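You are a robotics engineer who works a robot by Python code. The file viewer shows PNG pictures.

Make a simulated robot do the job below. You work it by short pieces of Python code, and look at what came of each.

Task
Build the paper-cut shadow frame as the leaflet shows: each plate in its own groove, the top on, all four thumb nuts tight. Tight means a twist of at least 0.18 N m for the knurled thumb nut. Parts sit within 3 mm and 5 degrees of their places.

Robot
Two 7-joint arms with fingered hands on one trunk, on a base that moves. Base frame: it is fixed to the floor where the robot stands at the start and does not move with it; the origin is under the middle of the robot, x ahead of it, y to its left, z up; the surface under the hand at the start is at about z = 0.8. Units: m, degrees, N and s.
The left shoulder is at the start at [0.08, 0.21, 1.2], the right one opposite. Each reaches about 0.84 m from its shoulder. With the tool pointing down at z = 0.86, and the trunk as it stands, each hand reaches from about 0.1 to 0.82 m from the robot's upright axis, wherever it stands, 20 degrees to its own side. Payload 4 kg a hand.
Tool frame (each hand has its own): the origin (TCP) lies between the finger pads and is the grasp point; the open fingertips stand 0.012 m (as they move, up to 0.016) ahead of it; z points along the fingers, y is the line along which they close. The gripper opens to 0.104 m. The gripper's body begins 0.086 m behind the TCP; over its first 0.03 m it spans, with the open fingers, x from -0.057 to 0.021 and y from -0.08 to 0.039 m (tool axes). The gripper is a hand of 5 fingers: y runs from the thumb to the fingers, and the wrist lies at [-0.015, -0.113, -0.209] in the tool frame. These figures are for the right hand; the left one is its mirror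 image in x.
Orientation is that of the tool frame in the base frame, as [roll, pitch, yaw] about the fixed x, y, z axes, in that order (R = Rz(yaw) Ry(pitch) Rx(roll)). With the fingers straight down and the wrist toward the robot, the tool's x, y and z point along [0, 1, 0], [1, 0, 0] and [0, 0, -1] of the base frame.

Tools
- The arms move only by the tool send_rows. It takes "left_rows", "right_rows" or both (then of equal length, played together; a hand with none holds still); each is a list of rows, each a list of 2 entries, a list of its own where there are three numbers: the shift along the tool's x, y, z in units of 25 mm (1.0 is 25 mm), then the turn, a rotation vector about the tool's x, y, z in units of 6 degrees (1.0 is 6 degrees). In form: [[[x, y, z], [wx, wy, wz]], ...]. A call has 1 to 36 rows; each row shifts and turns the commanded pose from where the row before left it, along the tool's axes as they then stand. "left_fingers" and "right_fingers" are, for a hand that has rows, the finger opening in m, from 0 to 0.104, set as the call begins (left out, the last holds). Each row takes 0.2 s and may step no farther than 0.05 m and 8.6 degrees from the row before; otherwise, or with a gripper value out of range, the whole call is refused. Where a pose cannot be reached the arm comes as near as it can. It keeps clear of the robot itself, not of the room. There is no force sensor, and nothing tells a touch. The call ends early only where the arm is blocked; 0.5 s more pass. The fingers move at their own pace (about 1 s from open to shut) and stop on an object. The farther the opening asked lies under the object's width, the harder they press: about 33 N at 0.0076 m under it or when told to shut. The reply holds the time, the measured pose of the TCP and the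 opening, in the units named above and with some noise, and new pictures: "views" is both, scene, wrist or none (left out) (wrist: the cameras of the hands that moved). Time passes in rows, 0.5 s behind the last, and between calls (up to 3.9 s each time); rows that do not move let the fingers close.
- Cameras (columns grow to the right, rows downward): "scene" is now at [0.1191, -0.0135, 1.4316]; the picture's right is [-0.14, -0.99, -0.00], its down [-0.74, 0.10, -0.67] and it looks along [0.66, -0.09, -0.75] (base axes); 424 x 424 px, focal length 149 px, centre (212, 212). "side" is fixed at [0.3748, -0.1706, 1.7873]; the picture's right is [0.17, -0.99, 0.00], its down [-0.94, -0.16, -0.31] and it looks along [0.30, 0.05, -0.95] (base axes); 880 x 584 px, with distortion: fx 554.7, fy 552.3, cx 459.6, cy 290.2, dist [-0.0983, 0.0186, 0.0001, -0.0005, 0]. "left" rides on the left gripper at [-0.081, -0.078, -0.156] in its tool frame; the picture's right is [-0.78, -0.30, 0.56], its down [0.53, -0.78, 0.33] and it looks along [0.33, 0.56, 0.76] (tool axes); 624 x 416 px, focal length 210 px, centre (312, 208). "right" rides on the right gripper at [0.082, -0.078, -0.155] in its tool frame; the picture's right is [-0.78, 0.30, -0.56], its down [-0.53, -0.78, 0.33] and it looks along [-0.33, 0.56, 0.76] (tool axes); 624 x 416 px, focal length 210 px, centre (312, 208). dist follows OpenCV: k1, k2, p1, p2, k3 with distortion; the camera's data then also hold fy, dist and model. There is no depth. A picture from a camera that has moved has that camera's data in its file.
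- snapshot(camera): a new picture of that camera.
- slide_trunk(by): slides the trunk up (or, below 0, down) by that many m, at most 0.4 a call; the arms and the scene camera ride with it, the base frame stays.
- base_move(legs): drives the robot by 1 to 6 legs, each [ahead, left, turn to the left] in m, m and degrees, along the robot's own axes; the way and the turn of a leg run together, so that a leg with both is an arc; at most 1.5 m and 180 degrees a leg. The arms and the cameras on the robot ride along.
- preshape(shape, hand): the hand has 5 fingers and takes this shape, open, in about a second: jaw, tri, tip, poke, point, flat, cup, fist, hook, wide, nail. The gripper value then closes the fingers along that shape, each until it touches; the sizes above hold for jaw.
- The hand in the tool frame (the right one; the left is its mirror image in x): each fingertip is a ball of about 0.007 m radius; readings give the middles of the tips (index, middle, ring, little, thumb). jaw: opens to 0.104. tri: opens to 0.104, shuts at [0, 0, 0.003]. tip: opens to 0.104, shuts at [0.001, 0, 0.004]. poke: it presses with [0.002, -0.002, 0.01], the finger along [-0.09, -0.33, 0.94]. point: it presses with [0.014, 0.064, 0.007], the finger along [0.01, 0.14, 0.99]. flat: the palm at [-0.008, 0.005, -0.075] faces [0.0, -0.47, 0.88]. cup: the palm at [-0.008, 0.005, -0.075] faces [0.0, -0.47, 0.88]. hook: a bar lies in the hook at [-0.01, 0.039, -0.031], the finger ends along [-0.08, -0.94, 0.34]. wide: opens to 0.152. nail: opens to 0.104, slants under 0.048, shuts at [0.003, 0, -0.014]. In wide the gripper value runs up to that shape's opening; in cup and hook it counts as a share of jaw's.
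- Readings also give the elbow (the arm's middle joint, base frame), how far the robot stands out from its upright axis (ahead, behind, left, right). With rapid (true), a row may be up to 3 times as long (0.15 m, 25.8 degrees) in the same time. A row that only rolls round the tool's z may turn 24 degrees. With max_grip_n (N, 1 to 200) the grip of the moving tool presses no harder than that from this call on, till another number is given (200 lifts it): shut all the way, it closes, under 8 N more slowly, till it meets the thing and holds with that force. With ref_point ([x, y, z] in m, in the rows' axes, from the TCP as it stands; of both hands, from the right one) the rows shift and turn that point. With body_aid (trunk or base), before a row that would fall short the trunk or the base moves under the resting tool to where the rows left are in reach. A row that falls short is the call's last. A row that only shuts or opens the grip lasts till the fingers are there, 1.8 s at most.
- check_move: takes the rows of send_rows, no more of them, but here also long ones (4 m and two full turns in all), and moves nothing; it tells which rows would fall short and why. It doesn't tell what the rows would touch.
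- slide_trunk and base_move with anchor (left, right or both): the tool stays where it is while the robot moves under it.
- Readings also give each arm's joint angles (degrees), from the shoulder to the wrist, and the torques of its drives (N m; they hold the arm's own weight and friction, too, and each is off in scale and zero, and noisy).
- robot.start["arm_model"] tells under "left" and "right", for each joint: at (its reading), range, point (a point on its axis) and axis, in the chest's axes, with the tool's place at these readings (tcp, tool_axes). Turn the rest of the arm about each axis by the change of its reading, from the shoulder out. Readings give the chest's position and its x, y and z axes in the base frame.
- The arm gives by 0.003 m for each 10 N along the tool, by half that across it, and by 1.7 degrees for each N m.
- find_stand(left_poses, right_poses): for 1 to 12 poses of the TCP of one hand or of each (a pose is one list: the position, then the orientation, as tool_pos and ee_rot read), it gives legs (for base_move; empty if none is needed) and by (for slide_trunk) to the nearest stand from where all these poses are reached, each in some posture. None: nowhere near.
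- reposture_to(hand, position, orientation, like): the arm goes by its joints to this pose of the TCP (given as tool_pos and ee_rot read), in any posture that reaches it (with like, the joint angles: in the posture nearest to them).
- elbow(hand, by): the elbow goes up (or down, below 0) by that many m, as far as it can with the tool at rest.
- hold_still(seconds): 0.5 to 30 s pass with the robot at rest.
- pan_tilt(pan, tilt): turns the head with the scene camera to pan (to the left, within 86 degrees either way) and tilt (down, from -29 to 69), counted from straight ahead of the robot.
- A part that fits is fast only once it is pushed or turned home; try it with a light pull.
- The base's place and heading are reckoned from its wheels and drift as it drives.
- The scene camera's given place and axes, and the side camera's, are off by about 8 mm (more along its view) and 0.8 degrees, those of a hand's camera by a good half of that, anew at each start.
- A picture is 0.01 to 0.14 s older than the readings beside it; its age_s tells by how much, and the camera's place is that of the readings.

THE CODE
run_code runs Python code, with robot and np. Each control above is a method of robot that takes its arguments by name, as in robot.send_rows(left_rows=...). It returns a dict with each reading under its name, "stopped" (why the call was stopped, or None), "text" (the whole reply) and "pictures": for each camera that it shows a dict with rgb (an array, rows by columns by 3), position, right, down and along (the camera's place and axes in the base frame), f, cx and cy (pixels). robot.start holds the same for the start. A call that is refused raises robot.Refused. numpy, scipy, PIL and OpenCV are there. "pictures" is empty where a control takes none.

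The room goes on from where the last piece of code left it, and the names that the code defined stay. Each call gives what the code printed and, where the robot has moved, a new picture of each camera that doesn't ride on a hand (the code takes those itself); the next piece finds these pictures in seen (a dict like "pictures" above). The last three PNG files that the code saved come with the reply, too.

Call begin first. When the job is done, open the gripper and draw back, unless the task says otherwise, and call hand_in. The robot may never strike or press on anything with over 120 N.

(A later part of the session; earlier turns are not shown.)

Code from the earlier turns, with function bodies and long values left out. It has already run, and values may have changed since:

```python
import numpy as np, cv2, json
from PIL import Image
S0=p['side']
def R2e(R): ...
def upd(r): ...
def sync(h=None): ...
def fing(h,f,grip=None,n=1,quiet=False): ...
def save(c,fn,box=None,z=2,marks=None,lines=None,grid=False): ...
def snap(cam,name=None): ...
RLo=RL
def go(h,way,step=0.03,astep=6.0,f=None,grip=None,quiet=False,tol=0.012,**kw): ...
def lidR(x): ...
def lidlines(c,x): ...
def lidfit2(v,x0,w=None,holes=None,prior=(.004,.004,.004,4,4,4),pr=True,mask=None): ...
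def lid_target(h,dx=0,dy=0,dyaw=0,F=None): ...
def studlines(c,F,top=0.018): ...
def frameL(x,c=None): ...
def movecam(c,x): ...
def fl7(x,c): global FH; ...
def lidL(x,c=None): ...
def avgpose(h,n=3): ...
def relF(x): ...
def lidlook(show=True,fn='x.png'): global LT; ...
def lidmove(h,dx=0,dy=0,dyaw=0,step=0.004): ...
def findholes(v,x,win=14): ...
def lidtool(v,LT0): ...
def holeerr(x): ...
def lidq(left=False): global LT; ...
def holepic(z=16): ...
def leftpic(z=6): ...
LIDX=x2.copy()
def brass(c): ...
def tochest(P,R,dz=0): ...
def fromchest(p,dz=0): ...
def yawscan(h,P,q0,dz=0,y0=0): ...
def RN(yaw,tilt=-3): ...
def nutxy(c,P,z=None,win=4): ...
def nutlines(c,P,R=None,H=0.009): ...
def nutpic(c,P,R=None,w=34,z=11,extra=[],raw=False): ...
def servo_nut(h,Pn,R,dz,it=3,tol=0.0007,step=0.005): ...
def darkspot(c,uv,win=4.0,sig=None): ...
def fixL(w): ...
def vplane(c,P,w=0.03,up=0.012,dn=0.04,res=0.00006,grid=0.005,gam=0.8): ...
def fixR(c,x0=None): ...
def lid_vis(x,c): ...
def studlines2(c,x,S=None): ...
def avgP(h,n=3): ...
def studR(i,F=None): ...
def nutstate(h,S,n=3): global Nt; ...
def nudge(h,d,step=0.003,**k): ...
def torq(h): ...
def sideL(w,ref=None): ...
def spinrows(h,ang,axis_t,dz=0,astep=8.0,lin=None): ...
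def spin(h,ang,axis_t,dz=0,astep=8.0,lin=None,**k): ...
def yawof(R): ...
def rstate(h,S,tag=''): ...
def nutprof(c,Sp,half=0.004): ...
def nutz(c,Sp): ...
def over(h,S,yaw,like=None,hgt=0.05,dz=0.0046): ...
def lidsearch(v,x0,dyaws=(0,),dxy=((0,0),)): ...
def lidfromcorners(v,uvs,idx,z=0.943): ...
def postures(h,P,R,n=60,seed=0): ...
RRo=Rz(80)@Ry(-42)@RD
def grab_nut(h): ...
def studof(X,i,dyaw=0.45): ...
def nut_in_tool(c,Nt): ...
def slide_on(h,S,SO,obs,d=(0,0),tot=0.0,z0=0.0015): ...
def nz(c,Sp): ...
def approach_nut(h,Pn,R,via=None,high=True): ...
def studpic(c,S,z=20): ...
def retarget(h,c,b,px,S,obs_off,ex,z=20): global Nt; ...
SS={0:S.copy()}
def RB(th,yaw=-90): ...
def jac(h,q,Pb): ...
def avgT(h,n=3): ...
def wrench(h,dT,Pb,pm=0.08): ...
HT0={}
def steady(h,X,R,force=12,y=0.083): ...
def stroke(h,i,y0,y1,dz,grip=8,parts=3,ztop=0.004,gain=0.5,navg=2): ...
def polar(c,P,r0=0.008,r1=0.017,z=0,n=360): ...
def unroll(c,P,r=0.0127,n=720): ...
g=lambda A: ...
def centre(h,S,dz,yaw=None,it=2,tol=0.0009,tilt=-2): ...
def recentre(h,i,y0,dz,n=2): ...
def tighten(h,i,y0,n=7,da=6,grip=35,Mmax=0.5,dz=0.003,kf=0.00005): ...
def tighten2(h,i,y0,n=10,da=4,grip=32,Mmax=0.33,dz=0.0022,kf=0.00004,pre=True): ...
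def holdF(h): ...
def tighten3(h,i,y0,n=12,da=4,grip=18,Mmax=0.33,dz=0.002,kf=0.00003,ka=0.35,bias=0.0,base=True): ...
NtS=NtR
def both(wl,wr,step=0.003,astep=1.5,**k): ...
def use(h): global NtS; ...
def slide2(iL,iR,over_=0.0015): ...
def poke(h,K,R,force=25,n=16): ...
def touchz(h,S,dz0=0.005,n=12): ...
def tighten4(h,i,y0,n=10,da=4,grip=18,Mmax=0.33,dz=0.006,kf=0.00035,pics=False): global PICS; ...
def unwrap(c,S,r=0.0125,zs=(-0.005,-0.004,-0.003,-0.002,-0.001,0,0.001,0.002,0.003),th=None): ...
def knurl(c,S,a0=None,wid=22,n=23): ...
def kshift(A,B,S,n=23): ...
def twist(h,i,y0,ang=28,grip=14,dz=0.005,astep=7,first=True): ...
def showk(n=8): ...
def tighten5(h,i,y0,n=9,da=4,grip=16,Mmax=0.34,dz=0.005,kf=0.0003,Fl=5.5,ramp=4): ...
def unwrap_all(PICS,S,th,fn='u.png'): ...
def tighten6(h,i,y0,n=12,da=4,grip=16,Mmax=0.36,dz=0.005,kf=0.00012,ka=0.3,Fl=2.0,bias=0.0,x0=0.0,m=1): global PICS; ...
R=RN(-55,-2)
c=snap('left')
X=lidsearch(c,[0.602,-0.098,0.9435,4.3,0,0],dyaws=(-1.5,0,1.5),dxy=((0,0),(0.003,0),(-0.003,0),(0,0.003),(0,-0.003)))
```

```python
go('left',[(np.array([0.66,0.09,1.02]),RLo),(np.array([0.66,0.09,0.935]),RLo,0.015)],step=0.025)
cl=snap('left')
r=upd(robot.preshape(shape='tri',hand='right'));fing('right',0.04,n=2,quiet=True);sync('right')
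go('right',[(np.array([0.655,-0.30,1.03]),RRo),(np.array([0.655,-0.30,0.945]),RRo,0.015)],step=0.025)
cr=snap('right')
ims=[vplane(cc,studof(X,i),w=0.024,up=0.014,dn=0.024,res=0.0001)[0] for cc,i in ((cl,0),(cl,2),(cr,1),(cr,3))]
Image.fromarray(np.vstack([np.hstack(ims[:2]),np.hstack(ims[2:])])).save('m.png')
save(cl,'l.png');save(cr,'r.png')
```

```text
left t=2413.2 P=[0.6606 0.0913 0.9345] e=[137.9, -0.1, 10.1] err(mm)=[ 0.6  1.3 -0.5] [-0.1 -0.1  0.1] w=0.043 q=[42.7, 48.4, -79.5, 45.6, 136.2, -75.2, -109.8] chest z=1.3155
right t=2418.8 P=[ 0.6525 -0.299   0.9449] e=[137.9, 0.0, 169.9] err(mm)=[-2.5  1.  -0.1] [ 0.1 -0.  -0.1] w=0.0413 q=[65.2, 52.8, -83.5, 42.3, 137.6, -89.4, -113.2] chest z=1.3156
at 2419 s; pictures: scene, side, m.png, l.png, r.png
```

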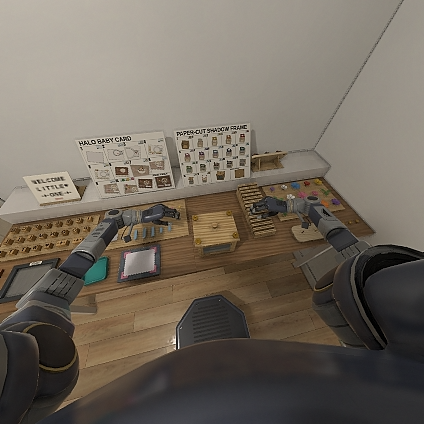

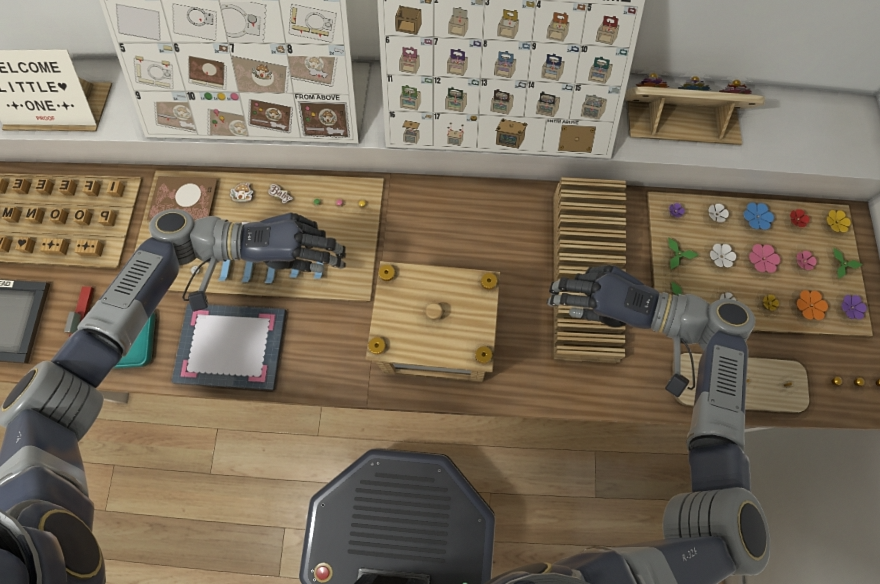

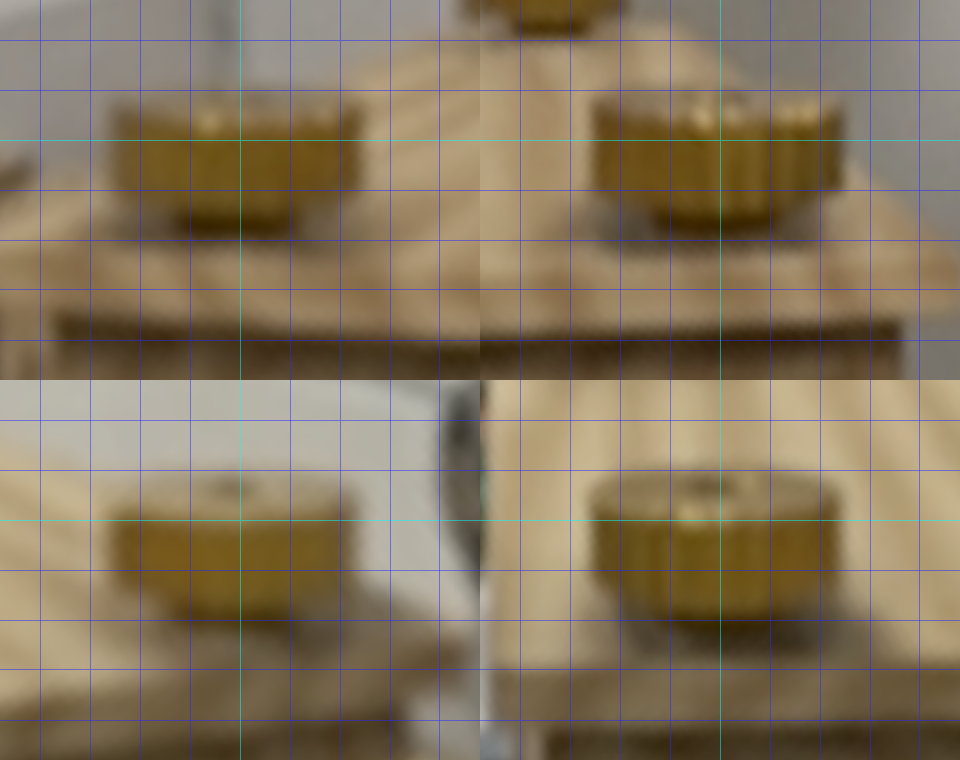

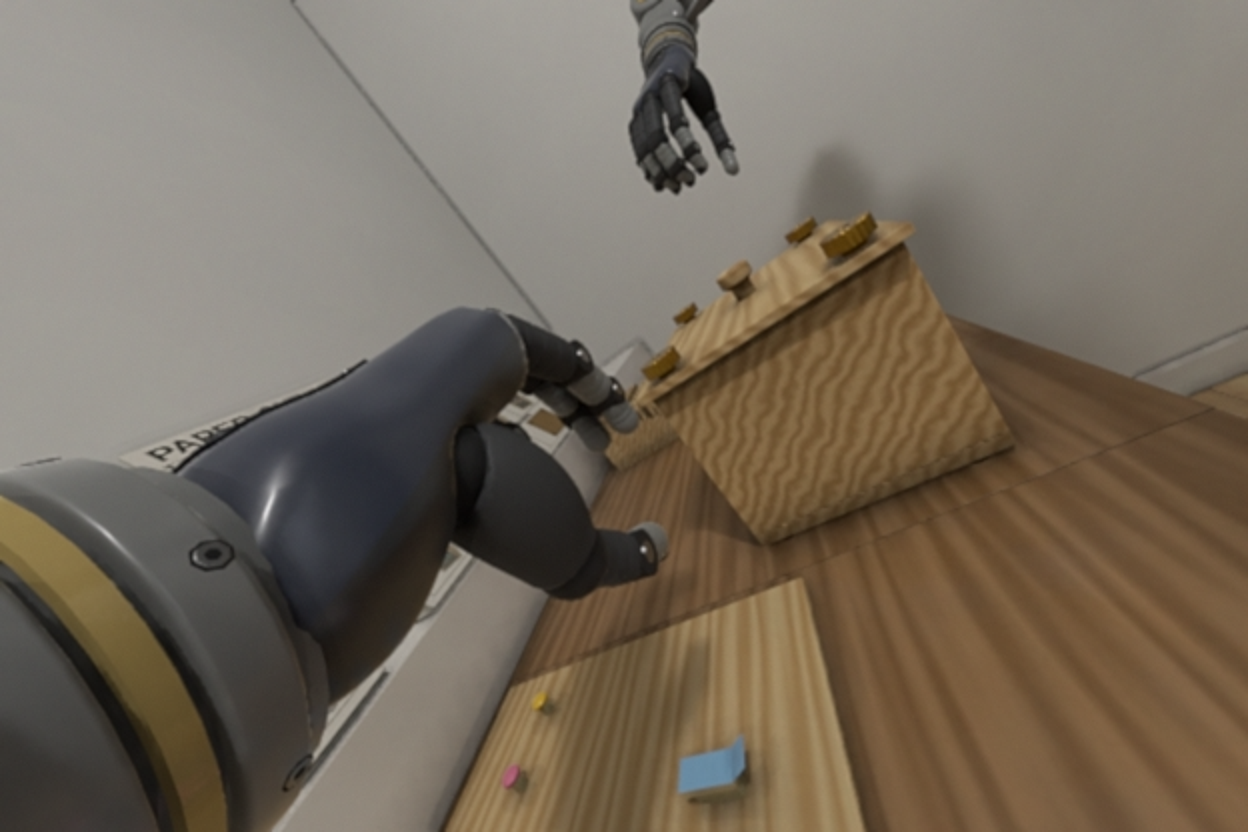

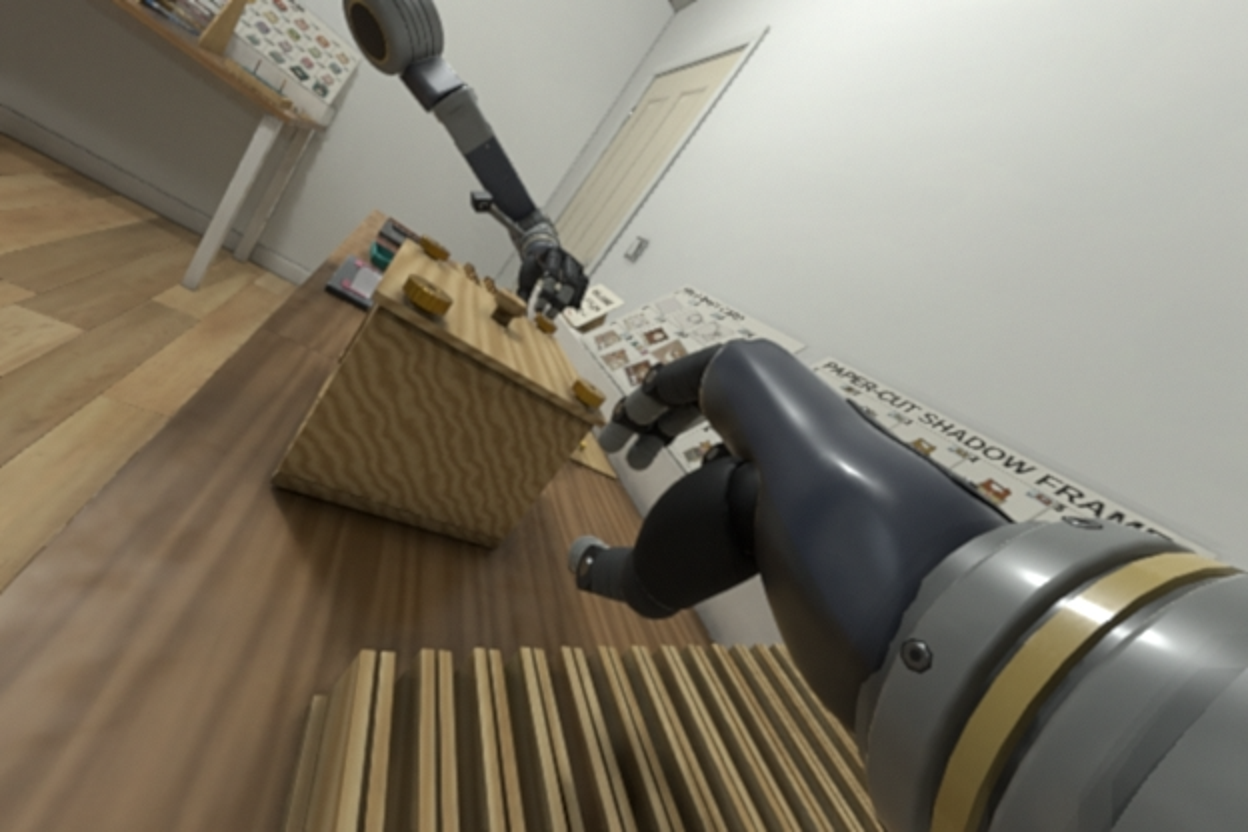

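```python
nudge('left',[0,0,0.12],0.025);nudge('right',[0,0,0.12],0.025)
go('left',[(np.array([0.47,0.22,1.08]),RN(-45,-15))],step=0.03)
go('right',[(np.array([0.47,-0.36,1.08]),RN(55,-15))],step=0.03)
s1=snap('side')
print(type(S0), S0.keys() if isinstance(S0,dict) else '')
s0=S0['side'] if 'side' in S0 else S0
box=(340,240,520,400)
Image.fromarray(np.hstack([save(s0,None,box,z=4),save(s1,None,box,z=4)])).save('m.png')
Image.fromarray(np.vstack([s0['rgb'][60:440],s1['rgb'][60:440]])).resize((1320,1140),Image.BICUBIC).save('c.png')
```

```text
left t=2424.4 P=[0.4704 0.2211 1.0819] e=[164.7, 0.1, 44.7] err(mm)=[0.4 1.1 1.9] [-0.3 -0.1 -0.3] w=0.043 q=[106.9, 92.9, -108.3, 124.3, 128.5, -34.9, -61.7] chest z=1.315
right t=2427.7 P=[ 0.4666 -0.3594  1.0799] e=[165.2, -0.2, 144.8] err(mm)=[-3.4  0.6 -0.1] [-0.   0.3 -0.2] w=0.0413 q=[106.4, 28.0, -48.9, 115.0, 88.2, -115.3, -56.8] chest z=1.3168
<class 'dict'> dict_keys(['position', 'right', 'down', 'along', 'f', 'cx', 'cy', 'fy', 'dist', 'model', 'age_s', 'rgb'])
at 2428 s; pictures: scene, side, m.png, c.png
```

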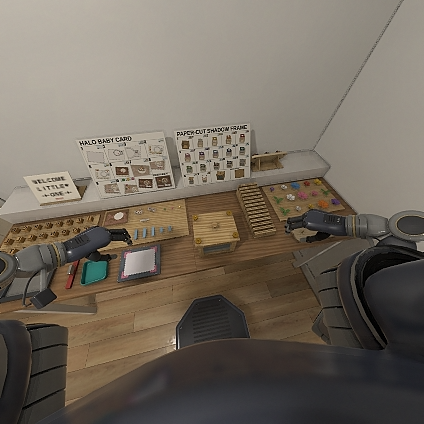

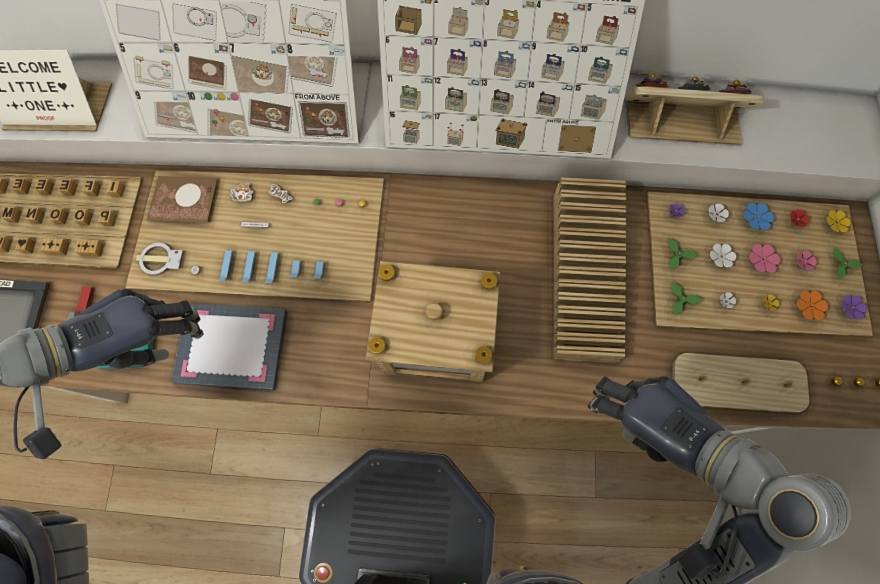

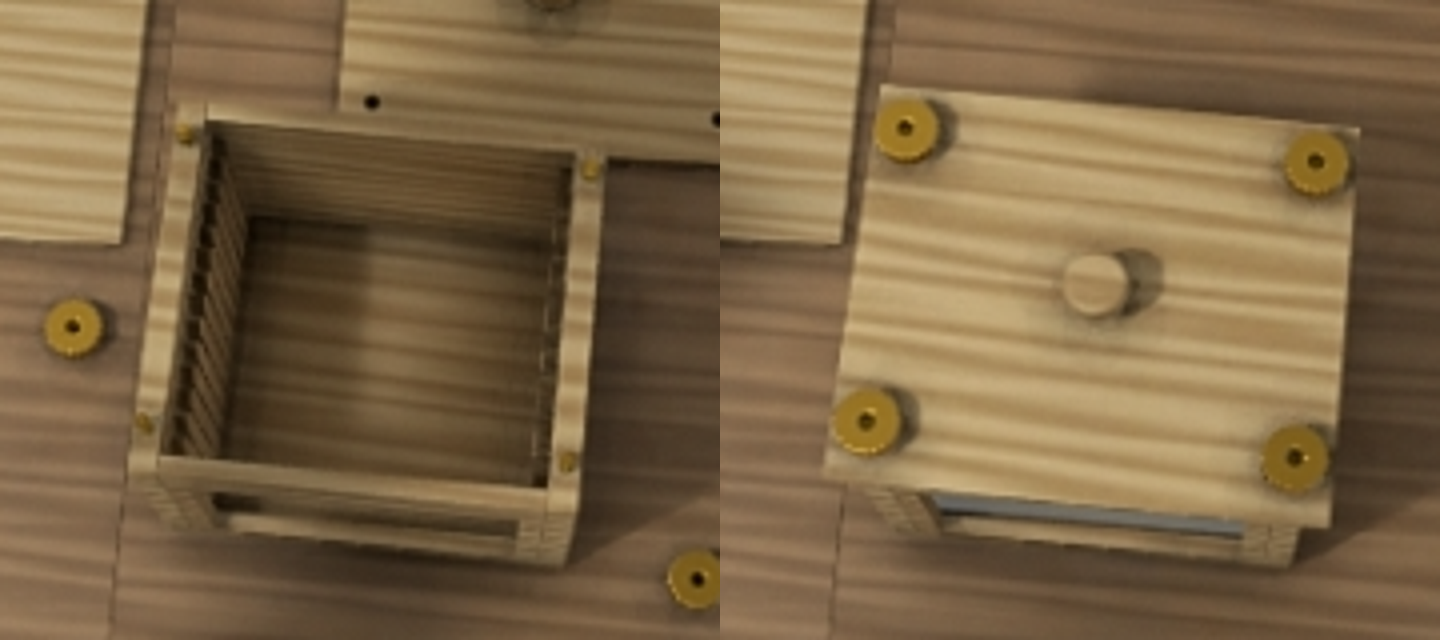

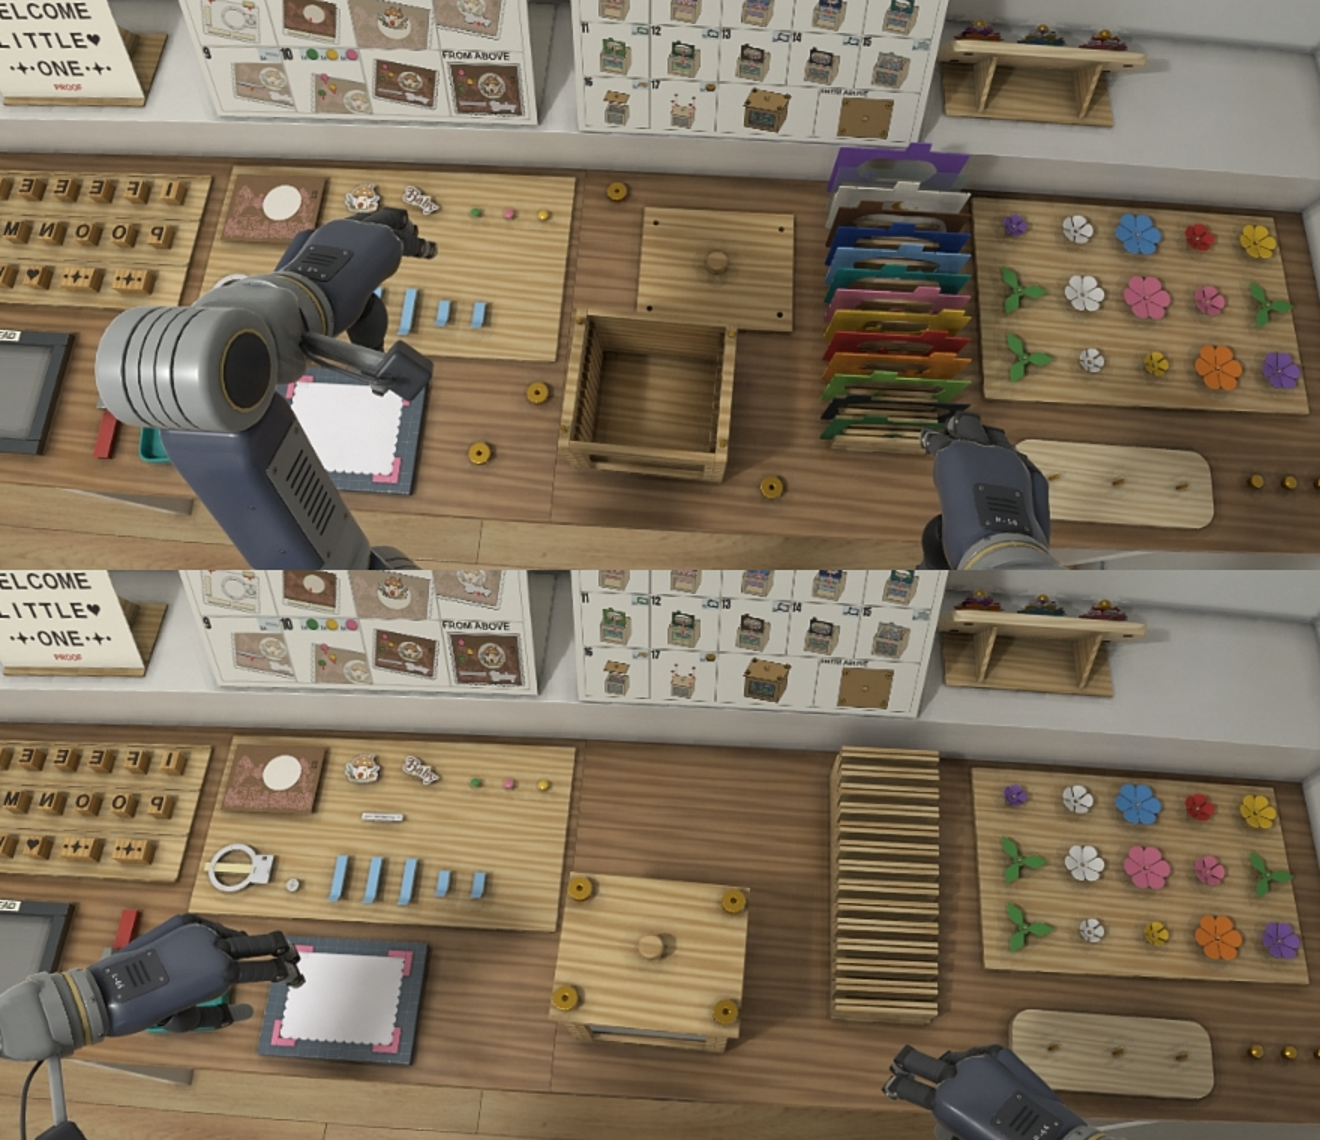

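```python
upd(robot.preshape(shape='jaw',hand='left'));upd(robot.preshape(shape='jaw',hand='right'))
fing('left',0.1,grip=200,n=3,quiet=True);fing('right',0.1,n=3,quiet=True)
r=upd(robot.hold_still(seconds=1.0));print(r['left_tool_pos'],r['left_gripper_width'],r['right_tool_pos'],r['right_gripper_width'])
```

```text
[0.4713, 0.2207, 1.0816] 0.0987 [0.4667, -0.3593, 1.0796] 0.1004
at 2433 s; pictures: scene, side
```

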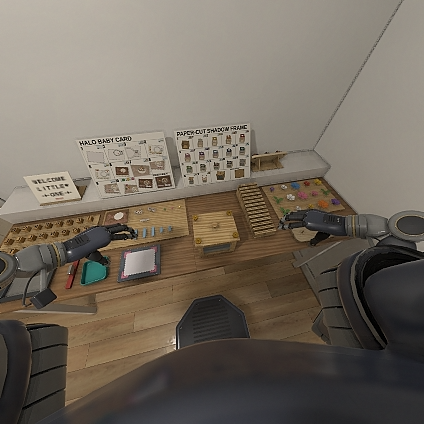

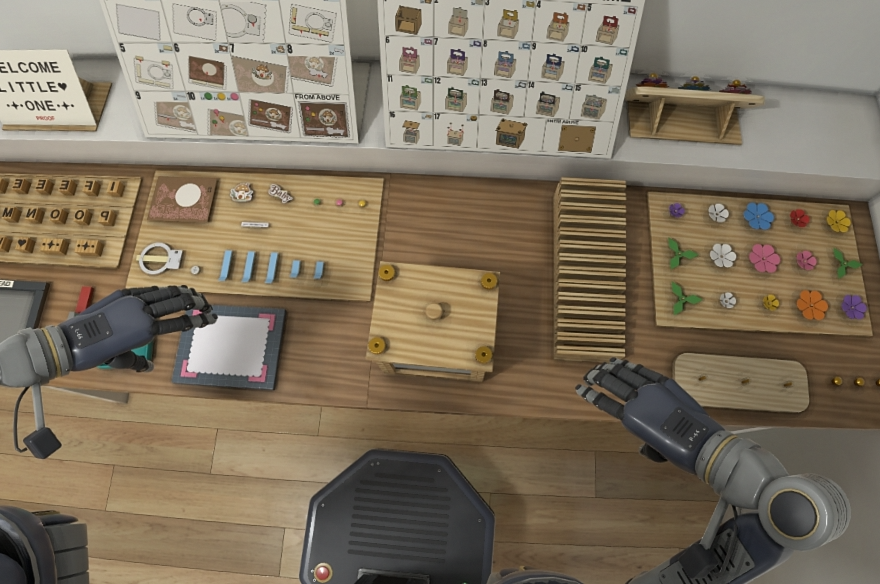

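Request:
hand_in()

```text
Handed in.
```

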